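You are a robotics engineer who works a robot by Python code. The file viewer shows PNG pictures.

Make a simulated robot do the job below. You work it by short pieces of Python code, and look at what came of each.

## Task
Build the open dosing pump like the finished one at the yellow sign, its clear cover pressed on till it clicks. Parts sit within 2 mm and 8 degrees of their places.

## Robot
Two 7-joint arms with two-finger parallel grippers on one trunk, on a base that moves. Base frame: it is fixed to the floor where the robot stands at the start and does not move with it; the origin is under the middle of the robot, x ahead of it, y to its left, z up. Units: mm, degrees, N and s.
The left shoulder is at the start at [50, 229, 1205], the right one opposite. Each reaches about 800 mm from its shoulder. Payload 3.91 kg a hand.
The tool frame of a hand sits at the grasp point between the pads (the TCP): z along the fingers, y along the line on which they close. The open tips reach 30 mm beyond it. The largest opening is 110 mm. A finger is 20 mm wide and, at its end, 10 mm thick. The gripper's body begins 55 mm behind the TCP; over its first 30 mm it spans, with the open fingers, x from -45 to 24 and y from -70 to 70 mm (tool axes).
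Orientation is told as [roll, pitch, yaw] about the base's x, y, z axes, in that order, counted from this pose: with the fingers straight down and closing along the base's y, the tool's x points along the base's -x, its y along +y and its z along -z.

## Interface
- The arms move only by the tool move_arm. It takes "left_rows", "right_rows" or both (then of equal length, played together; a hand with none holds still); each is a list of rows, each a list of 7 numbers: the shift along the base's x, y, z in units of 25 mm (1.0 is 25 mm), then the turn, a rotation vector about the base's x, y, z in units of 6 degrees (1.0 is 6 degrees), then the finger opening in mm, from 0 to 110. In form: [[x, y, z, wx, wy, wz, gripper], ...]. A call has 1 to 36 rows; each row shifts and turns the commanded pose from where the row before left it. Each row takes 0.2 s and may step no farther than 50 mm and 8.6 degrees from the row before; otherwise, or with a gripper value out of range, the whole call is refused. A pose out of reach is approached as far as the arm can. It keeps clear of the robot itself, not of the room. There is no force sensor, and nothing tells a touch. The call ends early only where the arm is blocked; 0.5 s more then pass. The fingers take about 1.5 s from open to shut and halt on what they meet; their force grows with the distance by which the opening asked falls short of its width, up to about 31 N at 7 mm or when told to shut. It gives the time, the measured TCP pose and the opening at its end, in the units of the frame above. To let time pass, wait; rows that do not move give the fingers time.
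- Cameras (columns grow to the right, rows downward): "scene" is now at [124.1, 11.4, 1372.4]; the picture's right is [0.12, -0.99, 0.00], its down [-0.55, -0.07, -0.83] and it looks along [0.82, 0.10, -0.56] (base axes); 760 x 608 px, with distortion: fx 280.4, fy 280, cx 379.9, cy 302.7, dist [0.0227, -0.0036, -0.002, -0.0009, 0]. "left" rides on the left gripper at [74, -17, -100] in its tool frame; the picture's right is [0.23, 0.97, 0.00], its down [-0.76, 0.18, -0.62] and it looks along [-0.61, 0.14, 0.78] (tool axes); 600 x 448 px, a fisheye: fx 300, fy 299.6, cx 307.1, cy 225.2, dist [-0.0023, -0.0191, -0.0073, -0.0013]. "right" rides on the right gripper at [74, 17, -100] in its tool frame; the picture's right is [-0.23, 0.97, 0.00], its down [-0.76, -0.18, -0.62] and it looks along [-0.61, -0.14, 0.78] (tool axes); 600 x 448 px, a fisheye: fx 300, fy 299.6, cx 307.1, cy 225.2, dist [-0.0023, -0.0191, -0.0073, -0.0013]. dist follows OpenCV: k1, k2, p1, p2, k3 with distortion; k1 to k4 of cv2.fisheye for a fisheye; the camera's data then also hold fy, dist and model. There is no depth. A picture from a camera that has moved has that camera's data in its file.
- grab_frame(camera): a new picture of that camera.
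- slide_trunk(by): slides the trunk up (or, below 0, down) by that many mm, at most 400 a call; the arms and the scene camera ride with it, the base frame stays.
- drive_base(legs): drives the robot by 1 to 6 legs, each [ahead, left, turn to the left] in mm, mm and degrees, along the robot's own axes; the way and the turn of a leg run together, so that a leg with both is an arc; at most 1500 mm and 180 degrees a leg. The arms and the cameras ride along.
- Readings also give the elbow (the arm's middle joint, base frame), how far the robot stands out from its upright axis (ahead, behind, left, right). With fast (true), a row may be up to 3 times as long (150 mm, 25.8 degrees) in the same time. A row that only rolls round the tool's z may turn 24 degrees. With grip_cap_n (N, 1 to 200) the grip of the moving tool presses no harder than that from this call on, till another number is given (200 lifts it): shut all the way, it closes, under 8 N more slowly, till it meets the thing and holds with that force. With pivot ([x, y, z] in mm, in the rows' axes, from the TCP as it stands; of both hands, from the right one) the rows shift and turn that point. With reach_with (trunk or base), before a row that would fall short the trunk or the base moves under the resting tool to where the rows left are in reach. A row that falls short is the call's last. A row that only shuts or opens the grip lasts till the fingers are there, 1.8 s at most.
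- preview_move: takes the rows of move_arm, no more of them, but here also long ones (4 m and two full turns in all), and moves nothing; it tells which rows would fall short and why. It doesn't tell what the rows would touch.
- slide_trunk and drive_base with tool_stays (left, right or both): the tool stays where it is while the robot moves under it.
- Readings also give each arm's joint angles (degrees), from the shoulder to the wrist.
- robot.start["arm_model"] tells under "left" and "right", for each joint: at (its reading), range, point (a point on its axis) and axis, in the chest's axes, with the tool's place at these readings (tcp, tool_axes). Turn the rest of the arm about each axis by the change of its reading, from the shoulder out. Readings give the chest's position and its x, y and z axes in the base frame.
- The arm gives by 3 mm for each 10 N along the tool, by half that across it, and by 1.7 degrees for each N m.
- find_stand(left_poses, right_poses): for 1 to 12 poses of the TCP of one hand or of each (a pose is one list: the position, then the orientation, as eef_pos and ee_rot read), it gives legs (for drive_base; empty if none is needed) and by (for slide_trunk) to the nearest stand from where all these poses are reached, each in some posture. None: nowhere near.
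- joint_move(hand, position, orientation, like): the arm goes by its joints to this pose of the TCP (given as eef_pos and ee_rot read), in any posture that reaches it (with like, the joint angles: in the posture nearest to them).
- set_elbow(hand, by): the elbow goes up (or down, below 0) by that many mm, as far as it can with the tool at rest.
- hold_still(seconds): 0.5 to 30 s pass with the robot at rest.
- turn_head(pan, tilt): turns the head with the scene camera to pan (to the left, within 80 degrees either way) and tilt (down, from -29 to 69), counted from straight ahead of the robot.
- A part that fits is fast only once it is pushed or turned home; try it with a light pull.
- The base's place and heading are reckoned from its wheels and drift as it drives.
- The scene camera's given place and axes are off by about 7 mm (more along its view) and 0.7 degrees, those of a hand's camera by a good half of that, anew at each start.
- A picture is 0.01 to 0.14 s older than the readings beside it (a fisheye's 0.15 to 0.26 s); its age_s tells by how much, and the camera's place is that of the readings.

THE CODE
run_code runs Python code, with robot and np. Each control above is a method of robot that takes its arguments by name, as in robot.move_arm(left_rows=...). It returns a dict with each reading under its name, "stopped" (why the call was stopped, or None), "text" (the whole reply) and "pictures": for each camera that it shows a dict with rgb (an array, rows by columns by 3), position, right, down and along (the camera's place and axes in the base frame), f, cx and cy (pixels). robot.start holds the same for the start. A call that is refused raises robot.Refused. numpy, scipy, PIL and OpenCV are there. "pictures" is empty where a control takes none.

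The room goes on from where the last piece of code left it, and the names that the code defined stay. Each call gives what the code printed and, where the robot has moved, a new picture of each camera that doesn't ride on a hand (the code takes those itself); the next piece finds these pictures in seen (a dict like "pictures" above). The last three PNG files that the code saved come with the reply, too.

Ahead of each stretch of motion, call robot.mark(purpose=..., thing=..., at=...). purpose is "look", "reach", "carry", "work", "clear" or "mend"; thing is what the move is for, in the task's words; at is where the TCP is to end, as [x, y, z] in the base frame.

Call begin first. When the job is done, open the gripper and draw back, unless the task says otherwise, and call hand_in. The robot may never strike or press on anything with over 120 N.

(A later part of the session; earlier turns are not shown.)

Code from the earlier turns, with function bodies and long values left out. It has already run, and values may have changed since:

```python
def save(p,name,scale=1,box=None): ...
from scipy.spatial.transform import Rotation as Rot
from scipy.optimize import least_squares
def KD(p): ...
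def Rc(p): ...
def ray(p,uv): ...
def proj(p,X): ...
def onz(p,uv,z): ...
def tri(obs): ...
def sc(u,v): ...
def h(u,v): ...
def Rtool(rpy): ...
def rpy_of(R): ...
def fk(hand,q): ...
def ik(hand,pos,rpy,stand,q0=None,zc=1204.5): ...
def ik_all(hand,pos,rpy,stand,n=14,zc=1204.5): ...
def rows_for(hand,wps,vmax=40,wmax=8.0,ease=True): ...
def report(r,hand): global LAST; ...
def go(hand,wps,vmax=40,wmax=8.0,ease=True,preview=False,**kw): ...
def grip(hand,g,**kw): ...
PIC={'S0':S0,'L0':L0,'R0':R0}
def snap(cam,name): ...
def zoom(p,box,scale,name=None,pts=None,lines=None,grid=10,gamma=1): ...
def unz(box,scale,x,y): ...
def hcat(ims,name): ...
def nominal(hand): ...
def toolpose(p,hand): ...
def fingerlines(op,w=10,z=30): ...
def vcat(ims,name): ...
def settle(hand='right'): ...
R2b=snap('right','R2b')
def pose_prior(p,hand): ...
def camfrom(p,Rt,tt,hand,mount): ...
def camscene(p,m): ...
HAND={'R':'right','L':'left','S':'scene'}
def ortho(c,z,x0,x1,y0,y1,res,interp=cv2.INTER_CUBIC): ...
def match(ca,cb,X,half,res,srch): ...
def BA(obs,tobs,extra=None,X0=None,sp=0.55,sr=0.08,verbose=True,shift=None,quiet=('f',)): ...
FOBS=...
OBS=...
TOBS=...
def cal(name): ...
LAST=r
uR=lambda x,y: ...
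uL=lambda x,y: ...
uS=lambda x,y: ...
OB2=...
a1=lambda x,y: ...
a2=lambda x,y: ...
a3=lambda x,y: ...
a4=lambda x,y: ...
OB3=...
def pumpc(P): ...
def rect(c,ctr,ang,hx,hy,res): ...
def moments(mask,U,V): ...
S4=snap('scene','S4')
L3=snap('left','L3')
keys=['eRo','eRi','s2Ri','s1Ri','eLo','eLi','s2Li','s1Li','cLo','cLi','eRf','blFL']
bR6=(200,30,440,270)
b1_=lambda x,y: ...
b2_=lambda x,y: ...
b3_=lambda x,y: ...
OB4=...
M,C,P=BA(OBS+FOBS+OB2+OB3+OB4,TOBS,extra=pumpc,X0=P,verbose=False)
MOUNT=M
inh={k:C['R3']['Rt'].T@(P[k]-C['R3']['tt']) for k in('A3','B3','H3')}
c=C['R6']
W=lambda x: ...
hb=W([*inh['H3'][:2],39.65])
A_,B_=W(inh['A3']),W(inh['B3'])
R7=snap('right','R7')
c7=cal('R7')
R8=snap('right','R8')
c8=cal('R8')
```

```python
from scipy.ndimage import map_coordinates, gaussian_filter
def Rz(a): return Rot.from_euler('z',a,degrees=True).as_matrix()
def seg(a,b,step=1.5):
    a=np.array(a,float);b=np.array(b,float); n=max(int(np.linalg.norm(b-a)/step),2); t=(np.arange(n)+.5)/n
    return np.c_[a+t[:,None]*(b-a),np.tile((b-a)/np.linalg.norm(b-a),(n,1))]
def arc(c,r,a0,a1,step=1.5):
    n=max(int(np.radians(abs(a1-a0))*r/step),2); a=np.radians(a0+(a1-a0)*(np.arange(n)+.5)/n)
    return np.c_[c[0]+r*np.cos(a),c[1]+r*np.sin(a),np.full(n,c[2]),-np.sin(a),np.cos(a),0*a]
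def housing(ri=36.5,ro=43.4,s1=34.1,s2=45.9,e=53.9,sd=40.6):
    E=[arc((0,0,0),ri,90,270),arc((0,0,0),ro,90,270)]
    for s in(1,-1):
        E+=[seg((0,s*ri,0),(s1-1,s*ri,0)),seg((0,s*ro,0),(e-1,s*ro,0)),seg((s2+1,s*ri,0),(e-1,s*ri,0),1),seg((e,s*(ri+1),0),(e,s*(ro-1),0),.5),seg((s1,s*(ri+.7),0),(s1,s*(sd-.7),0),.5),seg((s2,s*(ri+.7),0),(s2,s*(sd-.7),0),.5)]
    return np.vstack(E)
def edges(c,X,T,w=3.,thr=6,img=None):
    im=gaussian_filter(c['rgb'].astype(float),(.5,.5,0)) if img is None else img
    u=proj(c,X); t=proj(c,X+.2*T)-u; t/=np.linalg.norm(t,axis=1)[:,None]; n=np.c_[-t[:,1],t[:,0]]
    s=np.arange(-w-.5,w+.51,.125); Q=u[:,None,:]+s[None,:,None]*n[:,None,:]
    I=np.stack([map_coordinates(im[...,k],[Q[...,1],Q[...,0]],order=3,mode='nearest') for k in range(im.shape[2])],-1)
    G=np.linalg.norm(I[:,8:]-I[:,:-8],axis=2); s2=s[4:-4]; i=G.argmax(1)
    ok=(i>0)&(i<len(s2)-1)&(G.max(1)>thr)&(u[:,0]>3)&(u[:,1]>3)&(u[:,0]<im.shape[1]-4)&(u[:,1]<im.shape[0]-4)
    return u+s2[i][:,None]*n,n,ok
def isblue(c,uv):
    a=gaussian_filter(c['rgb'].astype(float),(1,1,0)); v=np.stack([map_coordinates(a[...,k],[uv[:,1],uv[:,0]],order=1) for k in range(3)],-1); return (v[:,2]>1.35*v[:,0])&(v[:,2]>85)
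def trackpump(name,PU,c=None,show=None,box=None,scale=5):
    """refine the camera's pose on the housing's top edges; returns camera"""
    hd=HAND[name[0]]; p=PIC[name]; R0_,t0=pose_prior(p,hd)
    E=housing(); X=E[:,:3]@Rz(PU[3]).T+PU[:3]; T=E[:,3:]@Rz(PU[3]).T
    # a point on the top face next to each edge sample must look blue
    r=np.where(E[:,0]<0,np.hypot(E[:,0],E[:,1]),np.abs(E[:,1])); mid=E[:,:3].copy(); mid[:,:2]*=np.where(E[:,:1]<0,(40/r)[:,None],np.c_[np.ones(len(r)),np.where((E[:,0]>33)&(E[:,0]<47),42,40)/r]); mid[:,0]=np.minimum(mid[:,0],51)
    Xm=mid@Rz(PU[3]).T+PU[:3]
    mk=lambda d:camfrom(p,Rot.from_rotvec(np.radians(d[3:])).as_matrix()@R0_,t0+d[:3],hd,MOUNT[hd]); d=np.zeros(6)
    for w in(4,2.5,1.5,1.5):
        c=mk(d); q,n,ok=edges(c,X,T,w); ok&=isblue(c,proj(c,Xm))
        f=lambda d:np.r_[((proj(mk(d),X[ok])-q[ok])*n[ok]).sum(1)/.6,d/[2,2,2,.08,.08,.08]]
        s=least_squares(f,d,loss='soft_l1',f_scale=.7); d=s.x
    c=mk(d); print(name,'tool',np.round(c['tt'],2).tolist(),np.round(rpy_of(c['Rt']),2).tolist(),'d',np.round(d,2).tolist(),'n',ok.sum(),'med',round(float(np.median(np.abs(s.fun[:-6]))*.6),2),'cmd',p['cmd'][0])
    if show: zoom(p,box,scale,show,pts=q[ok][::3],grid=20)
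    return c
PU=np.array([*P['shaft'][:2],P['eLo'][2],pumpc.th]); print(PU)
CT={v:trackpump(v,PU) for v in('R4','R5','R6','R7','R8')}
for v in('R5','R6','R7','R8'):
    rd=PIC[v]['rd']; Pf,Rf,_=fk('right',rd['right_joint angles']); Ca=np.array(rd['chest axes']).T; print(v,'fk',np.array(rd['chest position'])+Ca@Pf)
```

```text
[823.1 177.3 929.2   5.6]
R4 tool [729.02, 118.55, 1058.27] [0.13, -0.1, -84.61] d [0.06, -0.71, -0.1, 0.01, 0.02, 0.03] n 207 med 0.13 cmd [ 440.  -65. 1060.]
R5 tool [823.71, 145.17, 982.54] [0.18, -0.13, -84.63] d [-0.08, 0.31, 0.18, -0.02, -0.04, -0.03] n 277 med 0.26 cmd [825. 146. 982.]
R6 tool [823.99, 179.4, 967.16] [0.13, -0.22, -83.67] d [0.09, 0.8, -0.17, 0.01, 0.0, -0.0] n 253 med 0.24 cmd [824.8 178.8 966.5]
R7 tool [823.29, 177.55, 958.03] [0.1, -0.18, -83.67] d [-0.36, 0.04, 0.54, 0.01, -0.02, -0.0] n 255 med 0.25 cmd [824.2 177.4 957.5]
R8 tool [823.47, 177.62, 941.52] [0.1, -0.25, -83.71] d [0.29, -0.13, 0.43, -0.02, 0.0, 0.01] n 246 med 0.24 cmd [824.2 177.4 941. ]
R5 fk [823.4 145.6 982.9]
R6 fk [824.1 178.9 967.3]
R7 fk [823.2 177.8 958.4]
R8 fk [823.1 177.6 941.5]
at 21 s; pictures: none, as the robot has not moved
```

```python
def fkpose(rd,hand,chest=None):
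    Pf,Rf,_=fk(hand,rd[hand+'_joint angles']); Ca=np.array(rd['chest axes']).T; return np.array(rd['chest position'])+Ca@Pf,Ca@Rf
go('right',[([824.2,177.4,936.5],None,0)],vmax=2.5,ease=False)
settle()
R9=snap('right','R9'); CT['R9']=trackpump('R9',PU); print(fkpose(LAST,'right')[0])
hcat([zoom(R8,(285,120,345,232),10,gamma=.6,pts=[a4(249,418),a4(405,1040)]),zoom(R9,(285,120,345,232),10,gamma=.6,pts=[a4(249,418),a4(405,1040)])],'c.png')
```

```text
t 21.7 stopped None right [822.0, 178.1, 939.7] [0.2, -0.3, -83.7] open 13.1 q [96.0, 3.9, -117.0, 62.8, -71.8, 69.7, -36.6] chest [283.0, 140.4, 1205.8] | cmd [824.2 177.4 936.5] [  0.    0.  -83.8]
t 22.2 stopped None right [822.0, 178.1, 939.7] [0.2, -0.3, -83.7] open 13.1 q [96.0, 3.9, -117.0, 62.8, -71.8, 69.8, -36.6] chest [283.1, 140.4, 1205.6] | cmd [824.2 177.4 936.5] [  0.    0.  -83.8]
R9 tool [823.43, 177.62, 941.48] [0.17, -0.24, -83.71] d [0.23, -0.15, 0.4, -0.02, 0.0, 0.01] n 244 med 0.25 cmd [824.2 177.4 936.5]
[823.7 176.9 941. ]
at 22 s; pictures: scene, c.png
```

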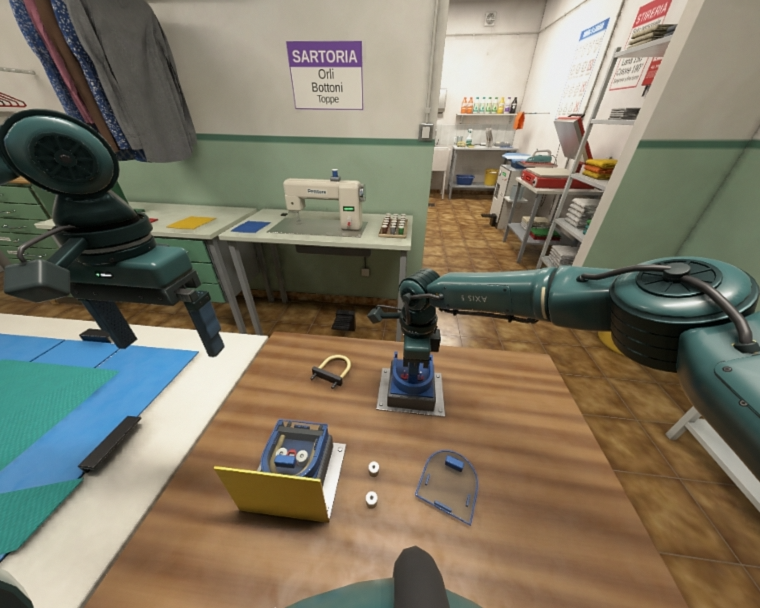

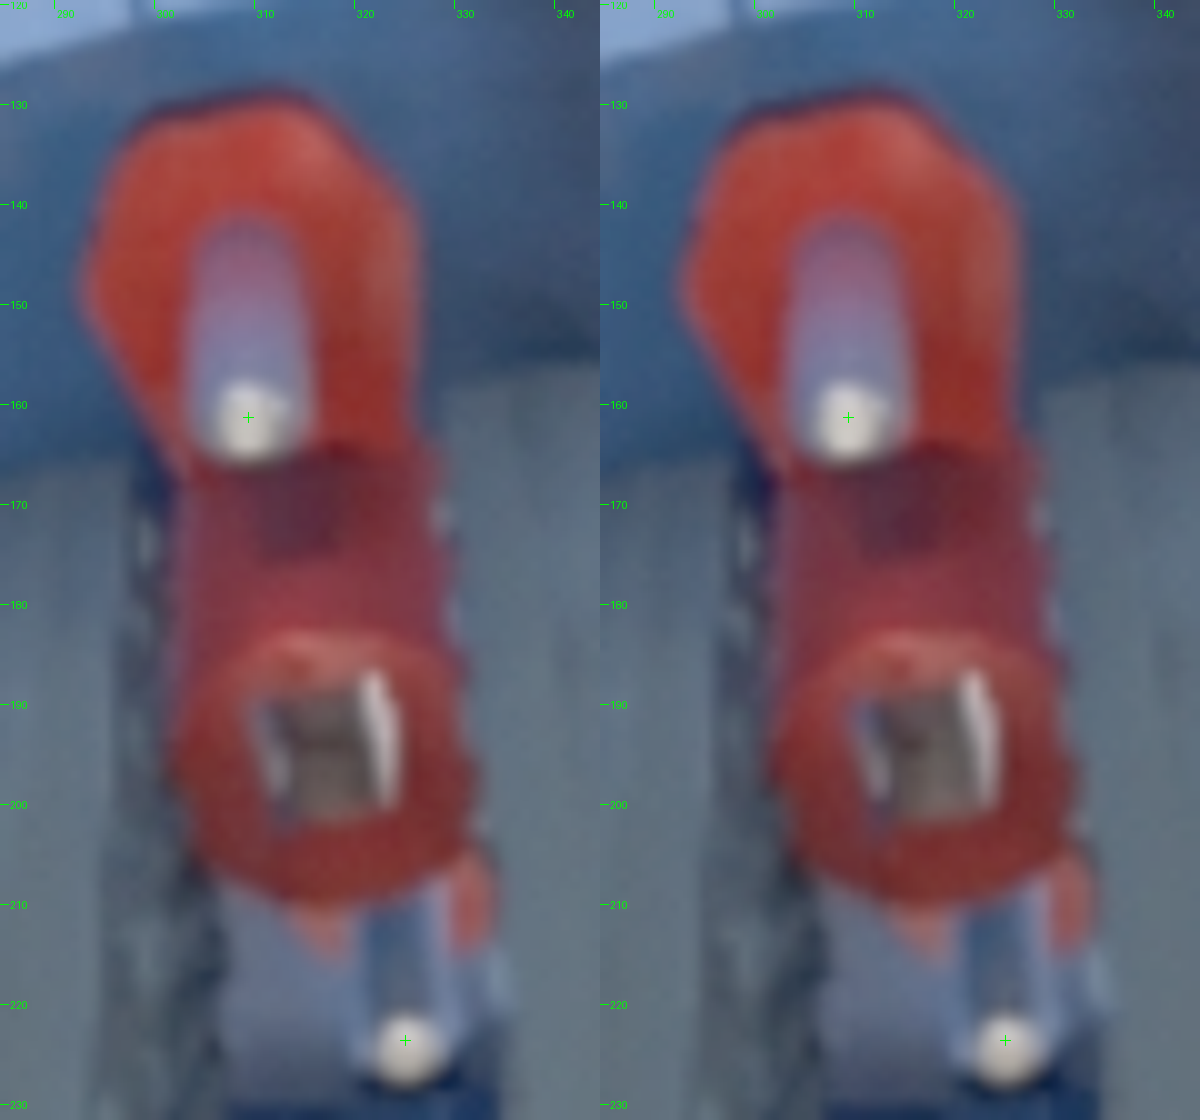

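```python
robot.mark(purpose='clear',thing='rotor',at=[823,177,995])
go('right',[([824.2,177.4,941],None,0)])
grip('right',24)
go('right',[([824.2,177.4,975],None,24),([815,172,995],None,28)],vmax=25)
settle()
R10=snap('right','R10'); CT['R10']=trackpump('R10',PU)
robot.mark(purpose='reach',thing='roller',at=[639,220,897])
go('right',[([680,205,990],[0,0,-84],32),([640,216,950],None,32)],vmax=45)
settle()
R11=snap('right','R11')
zoom(R10,(240,60,400,220),7,'a.png'); save(R11,'b.png',2)
```

```text
t 22.7 stopped None right [821.8, 178.1, 939.7] [0.2, -0.3, -83.7] open 13.1 q [96.3, 4.1, -117.0, 63.4, -71.9, 69.6, -36.3] chest [283.7, 140.6, 1205.3] | cmd [824.2 177.4 941. ] [  0.    0.  -83.8]
t 23.2 stopped None right [822.2, 176.7, 940.6] [0.2, -0.3, -83.7] open 24.2 q [96.1, 4.1, -117.1, 63.4, -71.9, 69.6, -36.3] chest [283.5, 140.6, 1205.4] | cmd [824.2 177.4 941. ] [  0.    0.  -83.8]
t 24.8 stopped None right [815.2, 171.1, 994.3] [0.4, -0.2, -83.7] open 28.2 q [102.7, 7.0, -115.5, 69.3, -69.2, 72.8, -34.6] chest [283.2, 140.6, 1206.2] | cmd [815. 172. 995.] [  0.    0.  -83.8]
t 25.3 stopped None right [815.1, 171.2, 994.1] [0.4, -0.2, -83.7] open 28.2 q [102.7, 7.0, -115.6, 69.3, -69.2, 72.8, -34.6] chest [283.1, 140.7, 1206.2] | cmd [815. 172. 995.] [  0.    0.  -83.8]
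R10 tool [814.14, 171.42, 995.02] [0.32, -0.15, -83.67] d [-0.43, 0.09, -0.25, -0.0, 0.01, 0.01] n 277 med 0.25 cmd [815. 172. 995.]
t 27.1 stopped None right [639.8, 214.3, 947.8] [0.4, -0.2, -84.3] open 32.6 q [106.7, 1.5, -119.1, 101.5, -77.7, 59.7, 2.1] chest [283.2, 140.6, 1206.2] | cmd [640. 216. 950.] [  0.   0. -84.]
t 27.6 stopped None right [640.0, 214.3, 947.9] [0.4, -0.2, -84.3] open 32.6 q [106.7, 1.5, -119.1, 101.5, -77.7, 59.7, 2.0] chest [283.1, 140.7, 1206.2] | cmd [640. 216. 950.] [  0.   0. -84.]
at 28 s; pictures: scene, a.png, b.png
```

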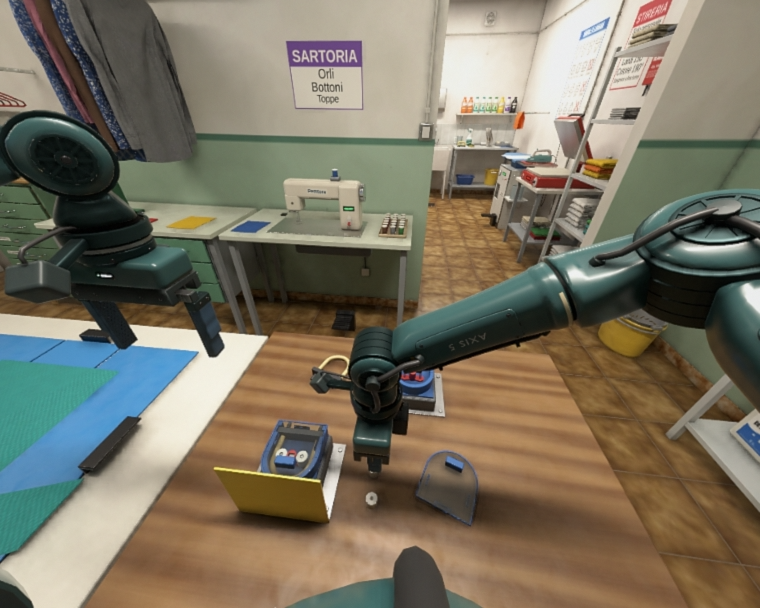

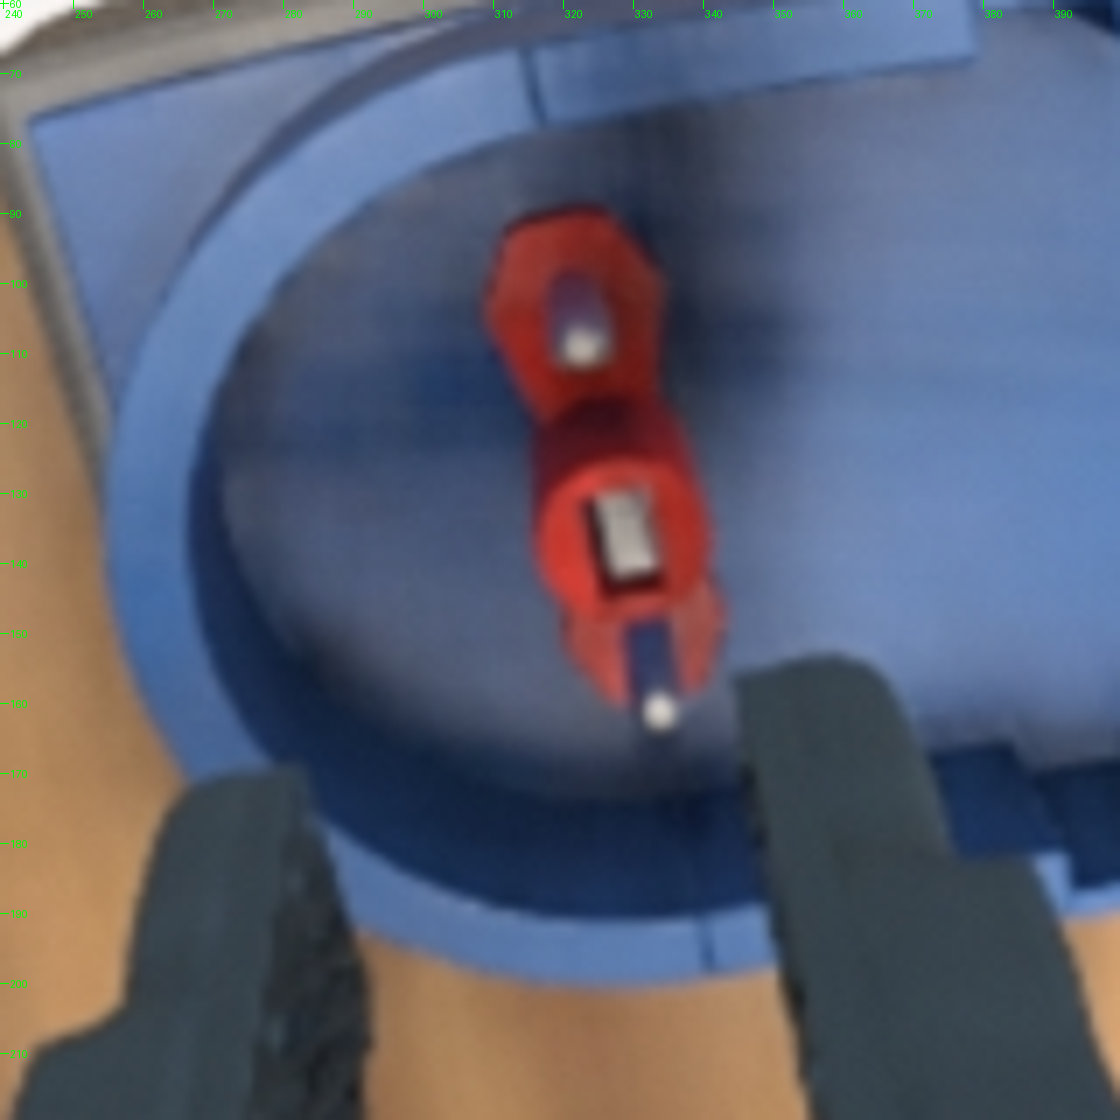

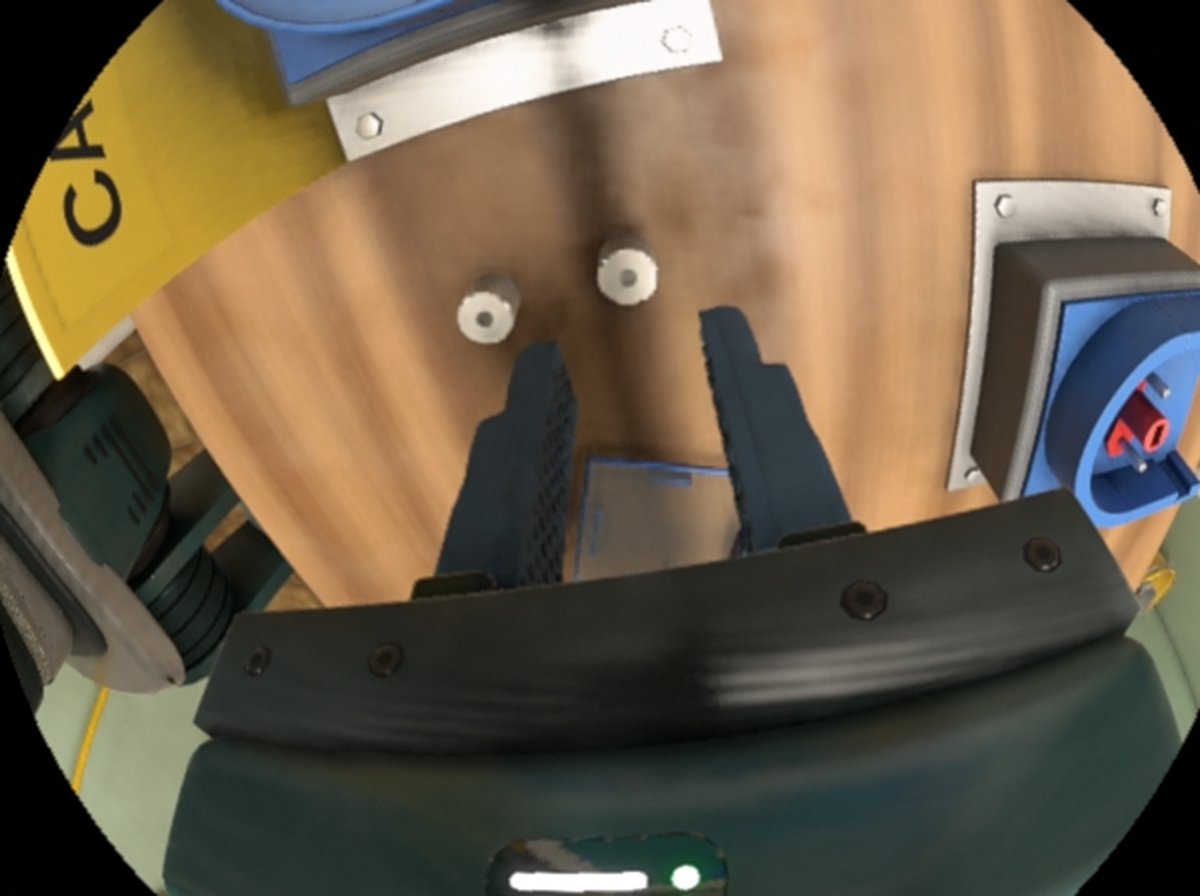

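```python
for v in('R10','R11'): print(v,'fk',fkpose(PIC[v]['rd'],'right')[0],rpy_of(fkpose(PIC[v]['rd'],'right')[1]),'cam',toolpose(PIC[v],'right')[1],PIC[v]['rd']['chest axes'])
def pose_prior(p,hand):
    R1_,t1=toolpose(p,hand); rd=p['rd']; R2_=Rtool(rd[hand+'_ee_rot']); t2=np.array(rd[hand+'_eef_pos'],float); t3,R3_=fkpose(rd,hand)
    U,_,V=np.linalg.svd(R3_); R3_=U@V
    return Rot.from_matrix([R1_,R2_,R3_]).mean().as_matrix(),(t1+t2+t3)/3
hcat([zoom(R11,(220,125,270,180),12),zoom(R11,(290,105,340,160),12)],'a.png')
hcat([zoom(R11,(540,180,600,260),10),zoom(R10,(305,95,345,170),12)],'b.png')
zoom(R11,(465,80,600,170),8,'c.png')
```

```text
R10 fk [813.9 171.3 994.4] [  0.3  -0.1 -83.7] cam [814.  171.5 996.4] [[0.9955, 0.0944, 0.0], [-0.0944, 0.9955, 0.0], [0.0, 0.0, 1.0]]
R11 fk [638.5 215.7 947.6] [  0.4  -0.2 -84.2] cam [639.  214.8 948.5] [[0.9955, 0.0944, 0.0], [-0.0944, 0.9955, 0.0], [0.0, 0.0, 1.0]]
at 28 s; pictures: a.png, b.png, c.png
```

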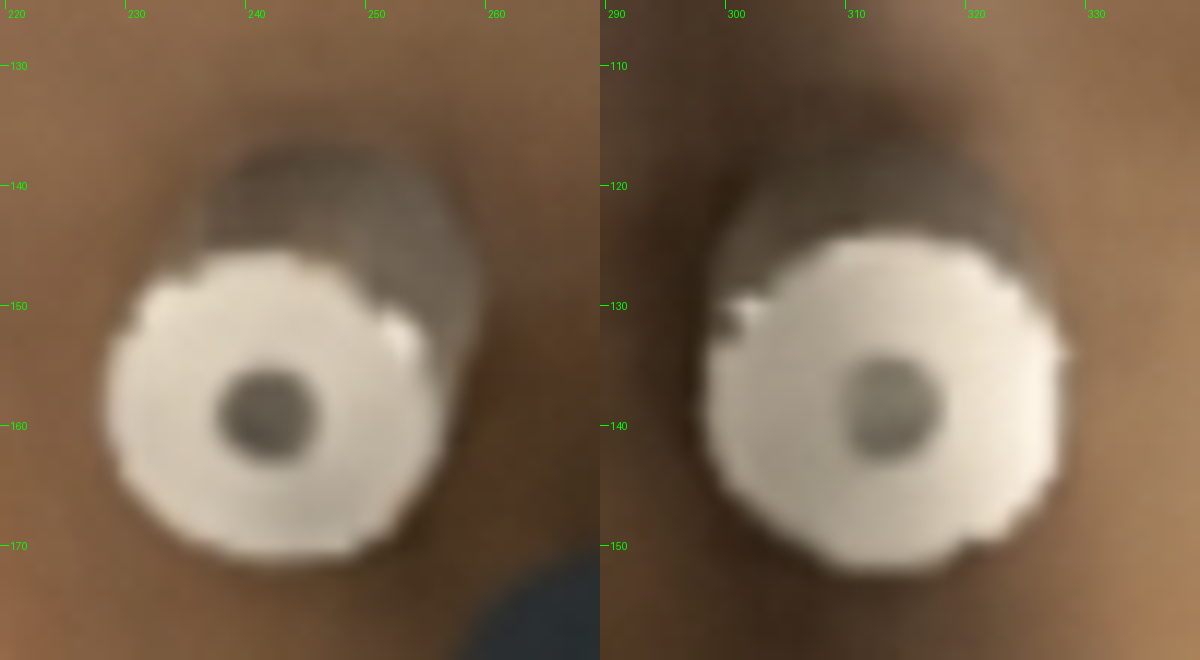

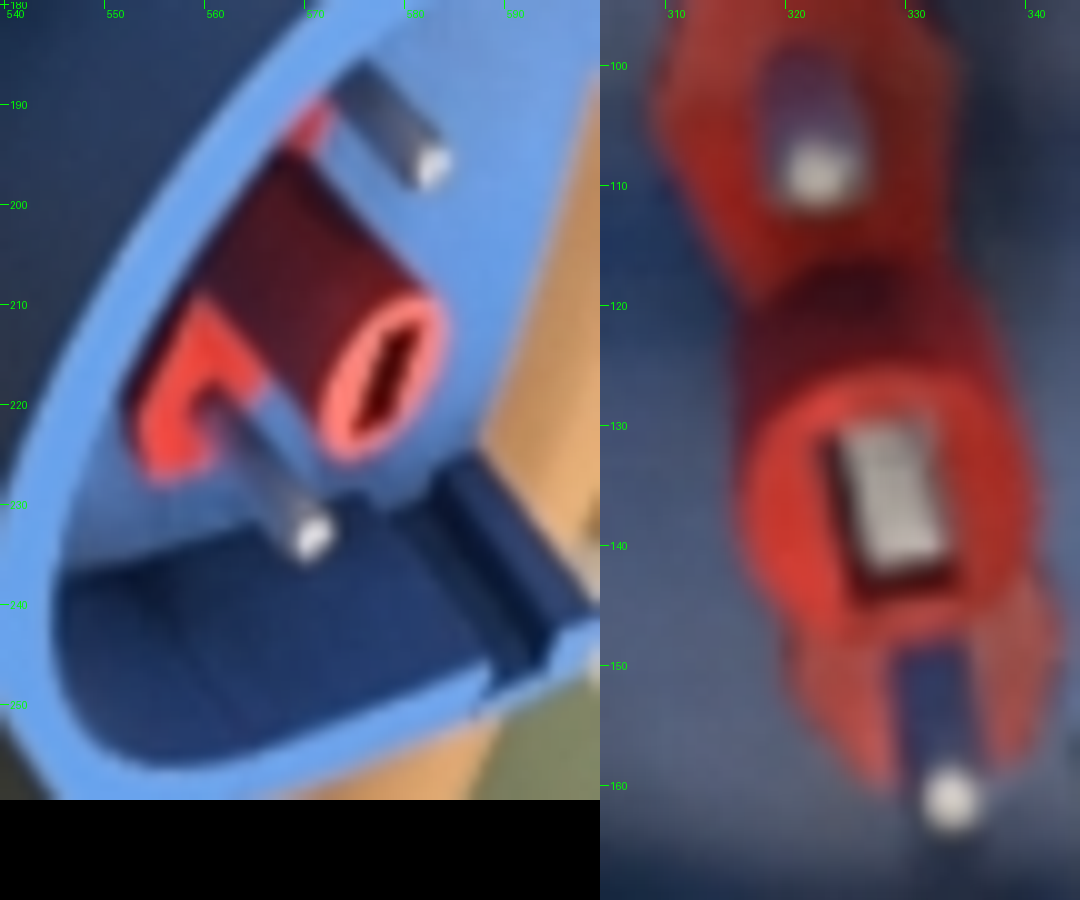

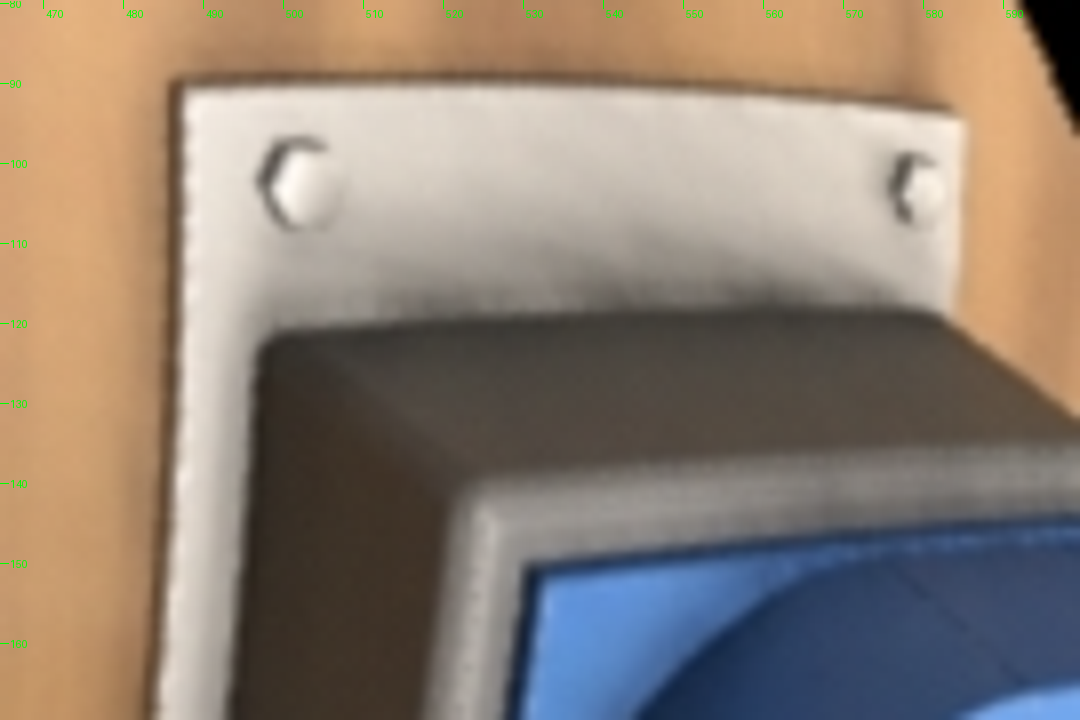

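```python
OB2=[o for o in OB2 if not(o[1] in('ro1','ro2'))]
OB5=[('R4','ro1',unz((140,0),8,135,322),.3),('R4','ro2',unz((140,0),8,467,147),.3),('L1','ro1',unz((105,15),8,793-640,137),.4),('L1','ro2',unz((105,15),8,781-640,383),.4),('S2','ro1',unz((355,452),8,1093-960,367),.4),('S2','ro2',unz((355,452),8,1111-960,121),.4),
('R11','ro1',unz((220,125),12,268,416),.25),('R11','ro2',unz((290,105),12,890-600,409),.25),
('R11','pA',unz((540,180),10,434,165),.3),('R11','pB',unz((540,180),10,314,537),.3),('R11','pH',unz((540,180),10,384,377),.3),
('R10','pA',unz((305,95),12,818-600,176),.3),('R10','pB',unz((305,95),12,951-600,800),.3),('R10','pH',unz((305,95),12,889-600,505),.3),
('R11','plFL',unz((465,80),8,183,88),.5),('R11','blFL',unz((465,80),8,540,577),.5),('R11','eRf',unz((540,180),10,476,447),.6),('R11','s1Ri',unz((540,180),10,492,660),.7)]
OB5+=[('R10',k,proj(CT['R10'],P[k])[0],.4) for k in('eRo','eRi','s1Ri','cRo','cRi','eLo','eLi','s1Li','cLo','cLi')]
def pumpc2(P): return pumpc(P)+[(P['pA'][2]-P['pB'][2])/.1,(np.linalg.norm(P['pA']-P['pB'])-np.linalg.norm(P['A']-P['B']))/.05,*(((P['pA']+P['pB'])/2-P['pH'])[:2]/.1),((P['pH']-P['pA'])[2]-(P['H']-P['A'])[2])/.2]
M,C,P=BA(OBS+FOBS+OB2+OB3+OB4+OB5,TOBS,extra=pumpc2,X0=P,sp=.45); MOUNT=M
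pumpc(P); PU=np.array([*P['shaft'][:2],P['eLo'][2],pumpc.th]); print(PU)
print(C['R11']['tt'],rpy_of(C['R11']['Rt']))
```

```text
L0 A:-0.7,0.6 B:-0.0,0.2 H:-0.1,0.0 T:0.3,-0.3 (10, -55, 30):0.4,-0.0 (-10, -55, 30):0.1,0.1 (10, 55, 30):-0.0,-0.0 (-10, 55, 30):-0.3,-0.3
L1 shaft:0.4,0.1 plFR:0.3,-0.2 plFL:-0.2,0.4 blFR:-0.0,-0.3 blFL:-0.6,0.3 wR:-0.2,-0.1 eRf:0.7,0.3 ro1:-0.3,-0.1 ro2:-0.1,-0.0
R0 A:0.2,-0.1 B:-0.0,-0.1 H:0.1,-0.2 T:0.0,0.0 (10, -55, 30):-0.8,-0.5 (-10, -55, 30):-0.1,0.1 (10, 55, 30):-0.0,0.1 (-10, 55, 30):-0.2,-0.1
R1 A:-0.1,-0.0 B:-0.0,0.0 H:-0.1,-0.0 T:0.4,0.2
R10 pA:-0.0,-0.2 pB:0.0,-0.1 pH:0.0,0.3 eRo:-0.0,0.0 eRi:0.0,0.0 s1Ri:-0.0,0.0 cRo:-0.0,0.0 cRi:-0.0,-0.0 eLo:0.0,-0.0 eLi:0.0,-0.0 s1Li:0.0,-0.0 cLo:-0.0,-0.0 cLi:-0.0,-0.0
R11 ro1:0.0,0.0 ro2:-0.1,0.0 pA:-0.1,0.1 pB:-0.1,0.1 pH:0.2,-0.3 plFL:0.1,-0.0 blFL:0.4,0.1 eRf:-0.1,-0.4 s1Ri:-0.2,0.0
R2b A:0.1,0.1 B:0.1,0.0 H:-0.1,-0.2 T:-0.1,0.2 (10, -22, 30):0.1,0.2 (-10, -22, 30):0.6,0.8 (10, 22, 30):-0.0,0.4
R3 A3:-0.1,-0.0 B3:-0.2,-0.0 H3:0.6,0.0
R4 shaft:-0.0,-0.1 plFR:0.3,-0.1 blFR:-0.0,0.3 wR:-0.1,-0.0 eRo:0.2,0.3 eRi:0.3,0.3 s2Ri:-0.4,-0.1 s1Ri:-0.5,-0.3 eRf:-0.1,-0.4 cRo:-0.1,0.7 cRi:0.1,0.3 ro1:-0.0,-0.1 ro2:0.1,-0.0
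R5 shaft:0.0,0.1 wR:0.0,-0.0 blFL:0.1,-0.2 eRo:-0.0,-0.1 eRi:0.1,0.3 s2Ri:0.1,-0.0 s1Ri:-0.0,0.2 eRf:-0.1,-0.6 eLo:-0.1,0.3 eLi:-0.2,-0.1 s2Li:-0.0,-0.3 s1Li:0.3,0.4 cLo:-0.0,-0.2 cLi:-0.2,0.0
R6 cLo:-0.2,-0.0 cLi:0.3,-0.3 s1Li:0.1,0.0 s2Li:-0.2,0.1 eLi:-0.0,0.1 eLo:0.1,-0.0 eRf:0.0,-0.4 eRi:0.1,0.1 eRo:-0.2,-0.4 s2Ri:0.4,0.1 s1Ri:-0.1,0.3 cRi:-0.2,-0.2 cRo:0.1,-0.1 blFL:-0.3,0.5 plFL:-0.2,-0.0 wR:0.0,0.0
S0 A:0.2,0.0 B:-0.0,0.0 H:-0.1,0.0 T:-0.1,0.1
S2 shaft:0.0,-0.2 plFR:0.1,0.4 plFL:-0.1,0.2 blFR:0.4,-0.0 blFL:-0.1,-0.4 wR:0.0,-0.1 ro1:-0.1,0.2 ro2:-0.1,-0.1
cost 75.0 n 306
right [-2.18, -5.17, 3.66, 0.24, 0.09, -0.09] [0.42, 0.24, 0.82, 0.06, 0.06, 0.09]
left [-3.26, 2.25, -0.05, 0.1, 0.02, -0.36] [0.49, 0.39, 0.82, 0.08, 0.1, 0.1]
scene [1.7, -0.71, -8.23, 0.18, 0.35, -0.32] [1.16, 1.24, 1.65, 0.11, 0.12, 0.11]
fing [-0.43, 1.02, -0.02] [0.15, 0.25, 0.49]
L0 [0.02, 0.04, 0.17, 0.02, 0.02, -0.03]
L1 [0.18, -0.07, 0.14, -0.02, -0.02, 0.05]
R0 [-0.19, 0.26, -0.15, 0.0, 0.01, 0.01]
R1 [0.06, 0.01, 0.08, -0.0, -0.03, 0.02]
R10 [-0.14, 0.08, 0.09, 0.0, 0.0, -0.0]
R11 [0.09, 0.13, 0.06, 0.01, 0.01, 0.02]
R2b [0.11, -0.23, -0.08, -0.01, 0.01, 0.01]
R3 [0.0, -0.0, 0.01, 0.0, 0.0, -0.0]
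R4 [-0.05, -0.51, -0.15, -0.04, -0.01, -0.05]
R5 [0.01, -0.2, -0.01, -0.0, 0.0, -0.01]
R6 [-0.06, 0.49, -0.21, 0.03, 0.03, 0.03]
S0 [0.08, 0.06, 0.02, -0.01, 0.02, -0.02]
S2 [-0.07, -0.06, -0.05, 0.02, -0.01, 0.02]
A [ 538.4 -103.1  879.4] [0.4 0.4 0.9]
A3 [ 539.5 -103.8  879.4] [0.6 0.6 0.9]
B [ 516.8 -129.3  879.4] [0.4 0.5 0.9]
B3 [ 517.9 -130.1  879.4] [0.6 0.6 0.9]
H [ 527.6 -116.2  881.1] [0.4 0.4 0.9]
H3 [ 528.7 -116.9  881.1] [0.6 0.6 0.9]
T [ 468.  -216.   856.9] [0.6 0.9 1.3]
blFL [775.3 216.7 905. ] [0.3 0.5 1. ]
blFR [783.9 129.3 905. ] [0.4 0.6 1. ]
cLi [819.6 213.5 929.1] [0.3 0.5 1. ]
cLo [819.  220.4 929. ] [0.3 0.5 1. ]
cRi [826.7 141.  929. ] [0.3 0.6 1. ]
cRo [827.5 134.2 929. ] [0.3 0.6 1. ]
eLi [873.2 218.9 929. ] [0.4 0.5 1. ]
eLo [872.6 225.8 929. ] [0.4 0.5 1. ]
eRf [880.2 145.9 905.2] [0.4 0.6 1. ]
eRi [880.2 146.1 929. ] [0.4 0.6 1. ]
eRo [881.1 139.2 929.1] [0.4 0.6 1. ]
pA [820.9 194.8 926.5] [0.3 0.5 1. ]
pB [824.6 161.  926.5] [0.3 0.5 1. ]
pH [822.7 177.9 928.1] [0.3 0.5 1. ]
plFL [760.6 243.1 862.9] [0.4 0.5 1.1]
plFR [774.7 100.4 862.9] [0.4 0.6 1.1]
ro1 [593.  212.3 876.4] [0.4 0.5 1.1]
ro2 [639.  219.5 876.4] [0.4 0.5 1.1]
s1Li [853.6 217.  929. ] [0.4 0.5 1. ]
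s1Ri [860.8 144.3 929. ] [0.4 0.6 1. ]
s2Li [865.3 218.1 929. ] [0.4 0.5 1. ]
s2Ri [872.4 145.4 929. ] [0.4 0.6 1. ]
shaft [823.2 177.3 924. ] [0.3 0.5 1. ]
wR [876.6 142.4 929. ] [0.4 0.6 1. ]
[823.2 177.3 929.    5.6]
[639.3 215.1 948.1] [  0.4  -0.2 -84.3]
at 28 s; pictures: none, as the robot has not moved
```

```python
def circ(c,r,n=40): 
    a=np.linspace(0,2*np.pi,n); return np.c_[c[0]+r*np.cos(a),c[1]+r*np.sin(a),np.full(n,c[2])]
c=C['R11']
# roller: top circle and bottom circles for several heights
hcat([zoom(R11,(220,125,270,180),12,gamma=.6,lines=[proj(c,circ(P['ro1']-[0,0,dz],9)) for dz in(0,16)]+[proj(c,circ(P['ro1'],2.75))]),zoom(R11,(290,105,340,160),12,gamma=.6,lines=[proj(c,circ(P['ro2']-[0,0,dz],9)) for dz in(0,16)])],'a.png')
hcat([zoom(R11,(540,180,600,245),12,gamma=.7,lines=[proj(c,circ(P['pH']-[0,0,dz],7)) for dz in(0,20)]+[proj(c,circ(P['pB']-[0,0,dz],2.4)) for dz in(1,18.4)]),
 zoom(R2b,(305,88,360,170),10,gamma=.7,lines=[proj(C['R2b'],circ(P['H']-[0,0,dz],7)) for dz in(0,20)]+[proj(C['R2b'],circ(P['A']-[0,0,dz],2.4)) for dz in(1,18.4)])],'b.png')
uL1=lambda x,y:unz((145,5),8,x,y); uS2=lambda x,y:unz((245,405),10,x,y)
for n,a,b in[('rollerR',uL1(288,406),uS2(568,511)),('rollerL',uL1(510,427),uS2(363,487)),('hub',uL1(395,418),uS2(468,484)),('markR',uL1(135,404),uS2(703,515)),('markL',uL1(658,446),uS2(208,465)),('knob',uL1(366,310),uS2(402,545)),('bar',uL1(372,684),uS2(556,262))]:
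    print(n,tri([(C['L1'],a),(C['S2'],b)]))
```

```text
rollerR (array([607.4, 329.3, 925.6]), [array([-0.1,  0.1]), array([-0.1,  0.1])])
rollerL (array([604.4, 363.1, 925.2]), [array([-0.,  0.]), array([-0.,  0.])])
hub (array([606.7, 346.3, 927.2]), [array([-0.4,  0.6]), array([-0.3,  0.5])])
markR (array([609.6, 306.8, 929.8]), [array([ 0.1, -0.1]), array([ 0. , -0.1])])
markL (array([600.8, 386.1, 930.7]), [array([ 0.4, -0.5]), array([ 0.3, -0.4])])
knob (array([588.7, 344.5, 944.4]), [array([-0.2,  0.3]), array([-0.2,  0.2])])
bar (array([646.9, 350.6, 924.2]), [array([-0.1,  0.1]), array([-0.1,  0.1])])
at 28 s; pictures: a.png, b.png
```

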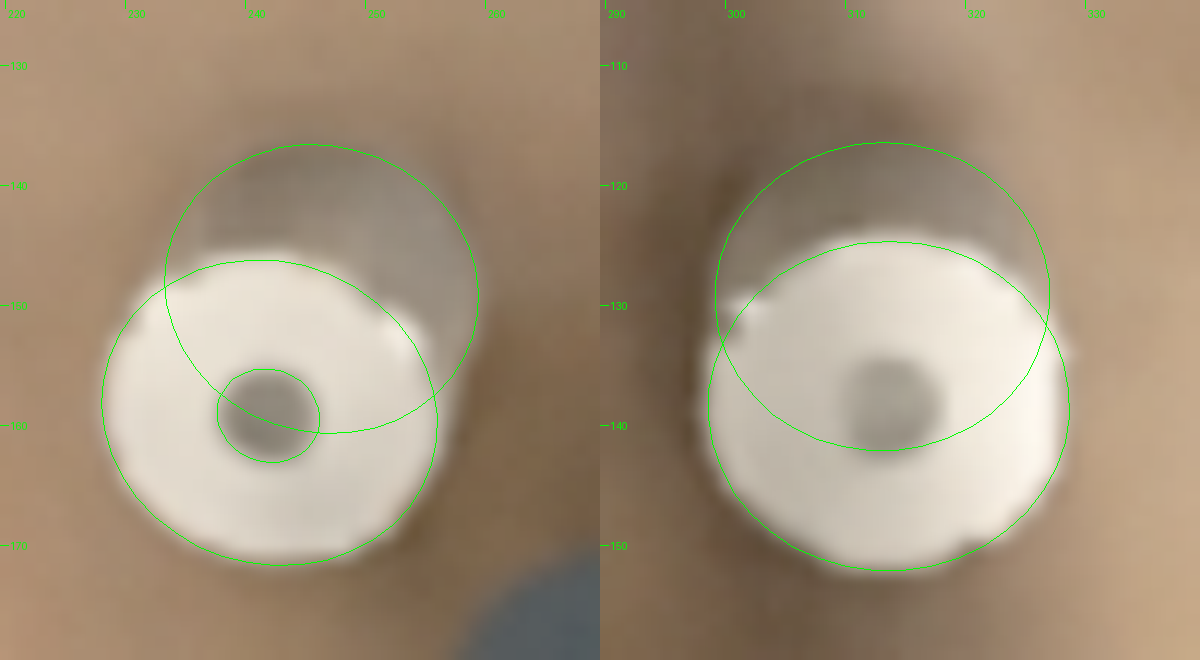

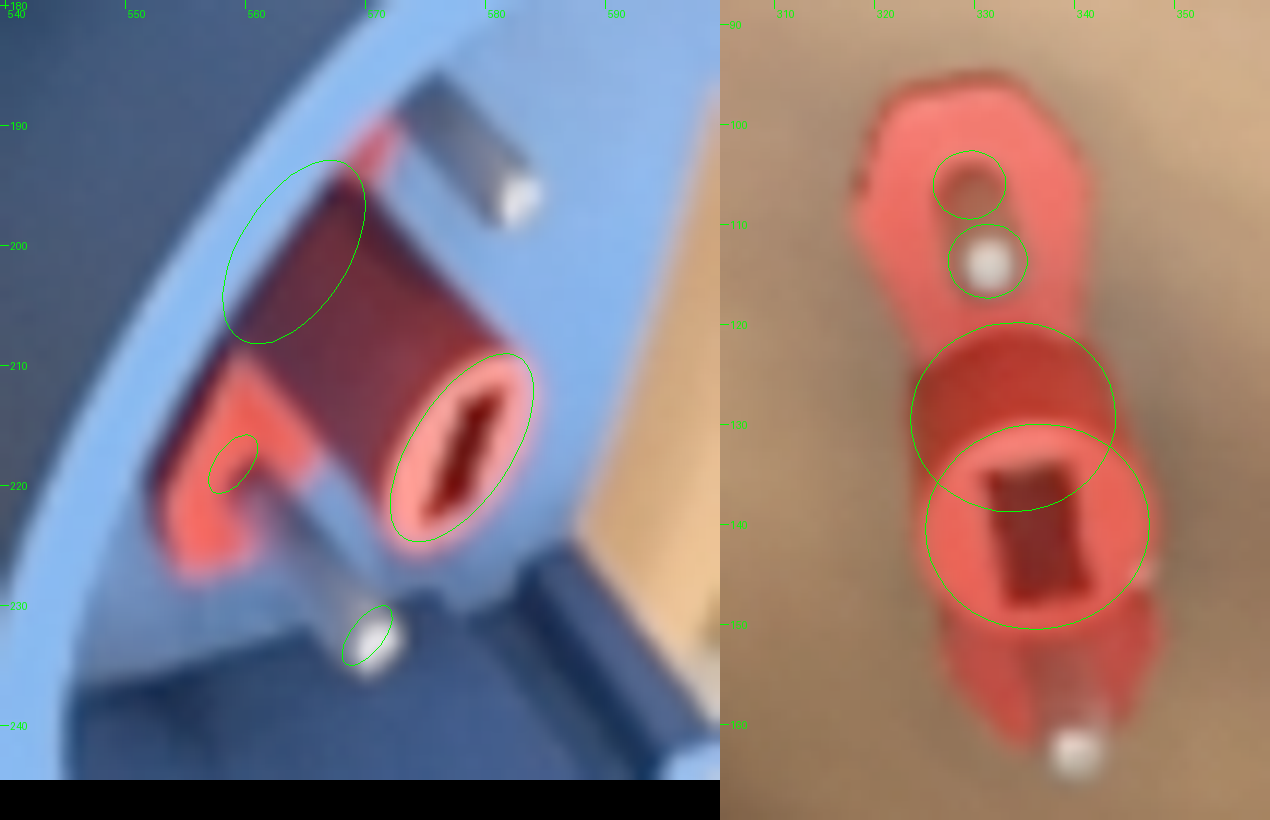

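```python
L4=snap('left','L4')
def hlines(PU,dz=0,ri=36.5,ro=43.4,s1=34.1,s2=45.9,e=53.9,sd=40.6):
    a=np.radians(np.linspace(90,270,40)); o=np.r_[[[e,ro]],np.c_[ro*np.cos(a),ro*np.sin(a)],[[e,-ro],[e,-ri],[s2,-ri],[s2,-sd],[s1,-sd],[s1,-ri]],np.c_[ri*np.cos(a),ri*np.sin(a)][::-1],[[s1,ri],[s1,sd],[s2,sd],[s2,ri],[e,ri],[e,ro]]]
    o=np.vstack([np.linspace(o[i],o[i+1],4) for i in range(len(o)-1)])
    return np.c_[o,np.full(len(o),dz)]@Rz(PU[3]).T+PU[:3]
c=C['R11']
alt=lambda dz:[P[k]+[.3,-.6,dz] for k in('pA','pB','pH')]
zoom(R11,(515,150,600,270),10,'a.png',lines=[proj(c,hlines(PU)),proj(c,hlines(PU,-24))],pts=proj(c,alt(-2.2)))
zoom(L4,(60,150,110,210),20,'b.png',lines=[proj(C['L1'],hlines(PU))],pts=proj(C['L1'],alt(-2.2)+alt(0)))
c11=trackpump('R11',PU)
```

```text
R11 tool [638.91, 215.15, 947.8] [0.36, -0.17, -84.3] d [-0.25, 0.22, -0.2, 0.0, 0.02, -0.0] n 215 med 0.25 cmd [640. 216. 950.]
at 28 s; pictures: a.png, b.png
```

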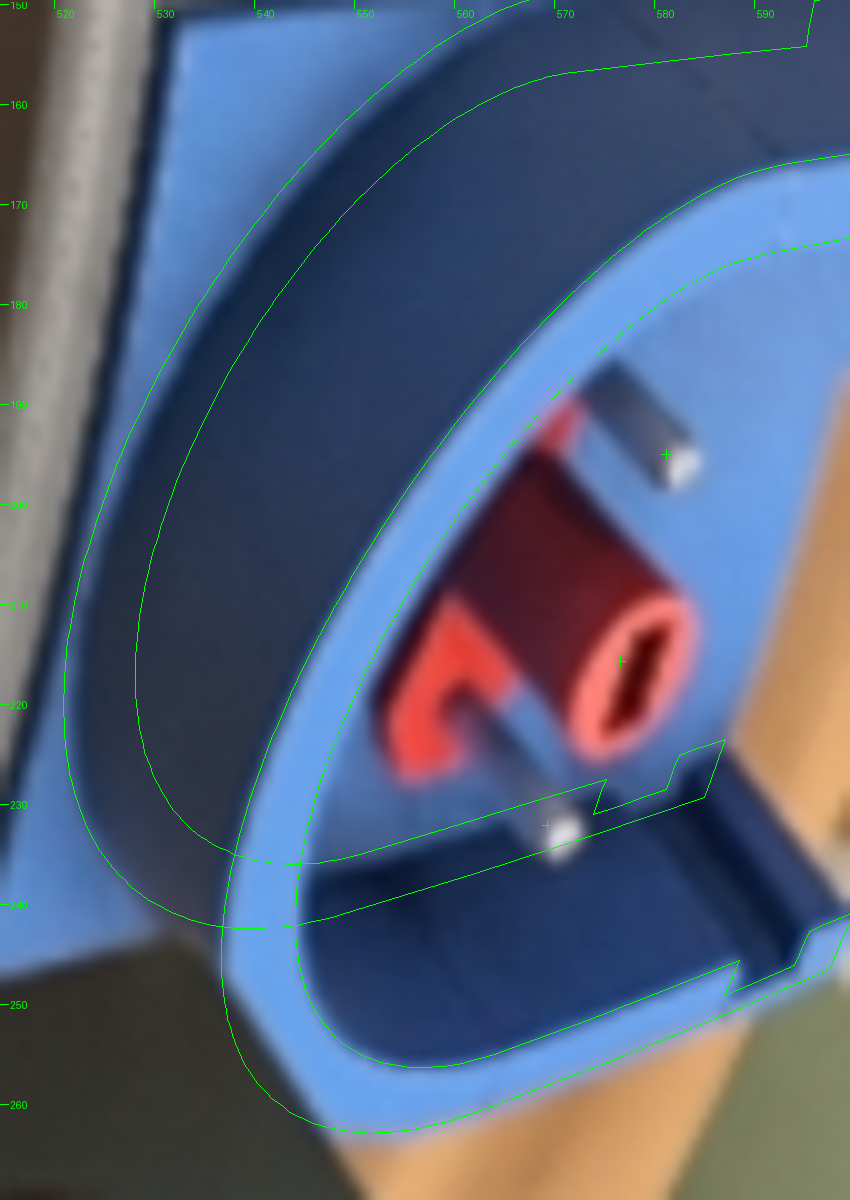

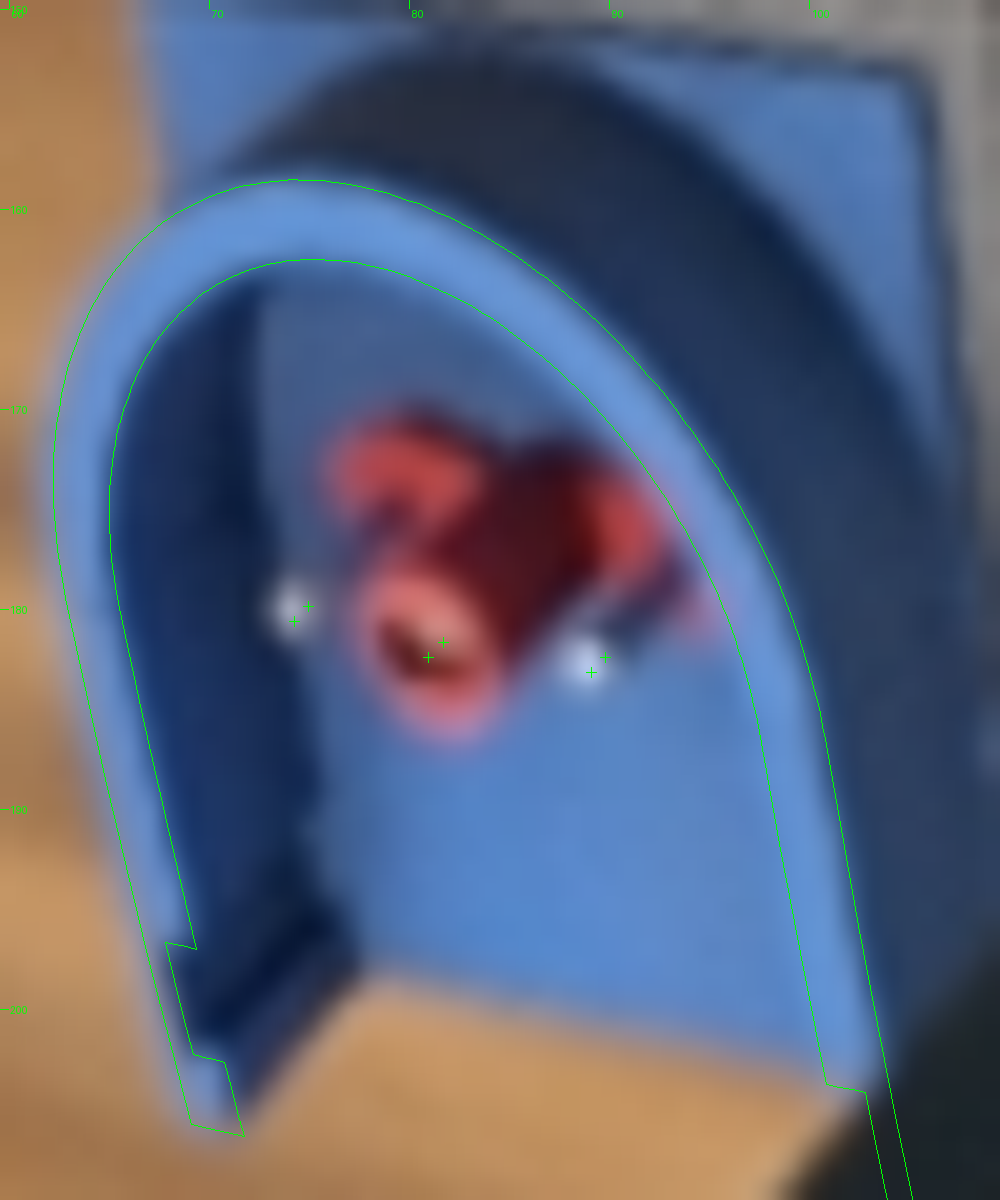

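```python
def intool(c,uv,axis,val):
    d=ray(c,uv)@c['Rt']; o=c['Rt'].T@(c['position']-c['tt']); return o+d*((val-o[axis])/d[:,axis])[:,None]
print('finger step',intool(C['R3'],[(368,184.5),(358,186),(352,160),(340,156)],0,9.6))
robot.mark(purpose='reach',thing='roller',at=[639,219.5,895.5])
go('right',[([639.7,220.2,920],[-0.25,0.15,-84],30),([639.7,220.2,897.3],None,30)],vmax=20)
grip('right',0)
settle()
R12=snap('right','R12'); c12=cal('R12'); print(c12['tt'],rpy_of(c12['Rt']))
zoom(R12,(270,130,370,230),10,'a.png',gamma=.7,lines=[proj(c12,circ(P['ro2'],r)) for r in(9,2.75)])
```

```text
finger step [[ 9.6 21.3  1.8]
 [ 9.6 17.3  2. ]
 [ 9.6 17.8 24.6]
 [ 9.6 12.9 30.9]]
t 28.8 stopped None right [639.8, 218.7, 895.5] [0.2, -0.3, -84.4] open 29.8 q [101.8, -1.9, -123.9, 97.8, -81.2, 55.2, 3.1] chest [284.1, 140.4, 1203.3] | cmd [639.7 220.2 897.3] [ -0.2   0.2 -84. ]
t 29.6 stopped None right [638.9, 218.8, 895.2] [0.3, -0.3, -84.4] open 16.9 q [101.8, -1.8, -123.8, 97.9, -81.2, 55.2, 3.1] chest [284.1, 140.4, 1203.4] | cmd [639.7 220.2 897.3] [ -0.2   0.2 -84. ]
t 30.1 stopped None right [638.8, 218.9, 895.2] [0.3, -0.3, -84.4] open 16.9 q [101.9, -1.8, -123.8, 97.9, -81.2, 55.2, 3.2] chest [284.1, 140.4, 1203.3] | cmd [639.7 220.2 897.3] [ -0.2   0.2 -84. ]
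[639.1 219.3 896.7] [  0.2  -0.2 -84.4]
at 30 s; pictures: scene, a.png
```

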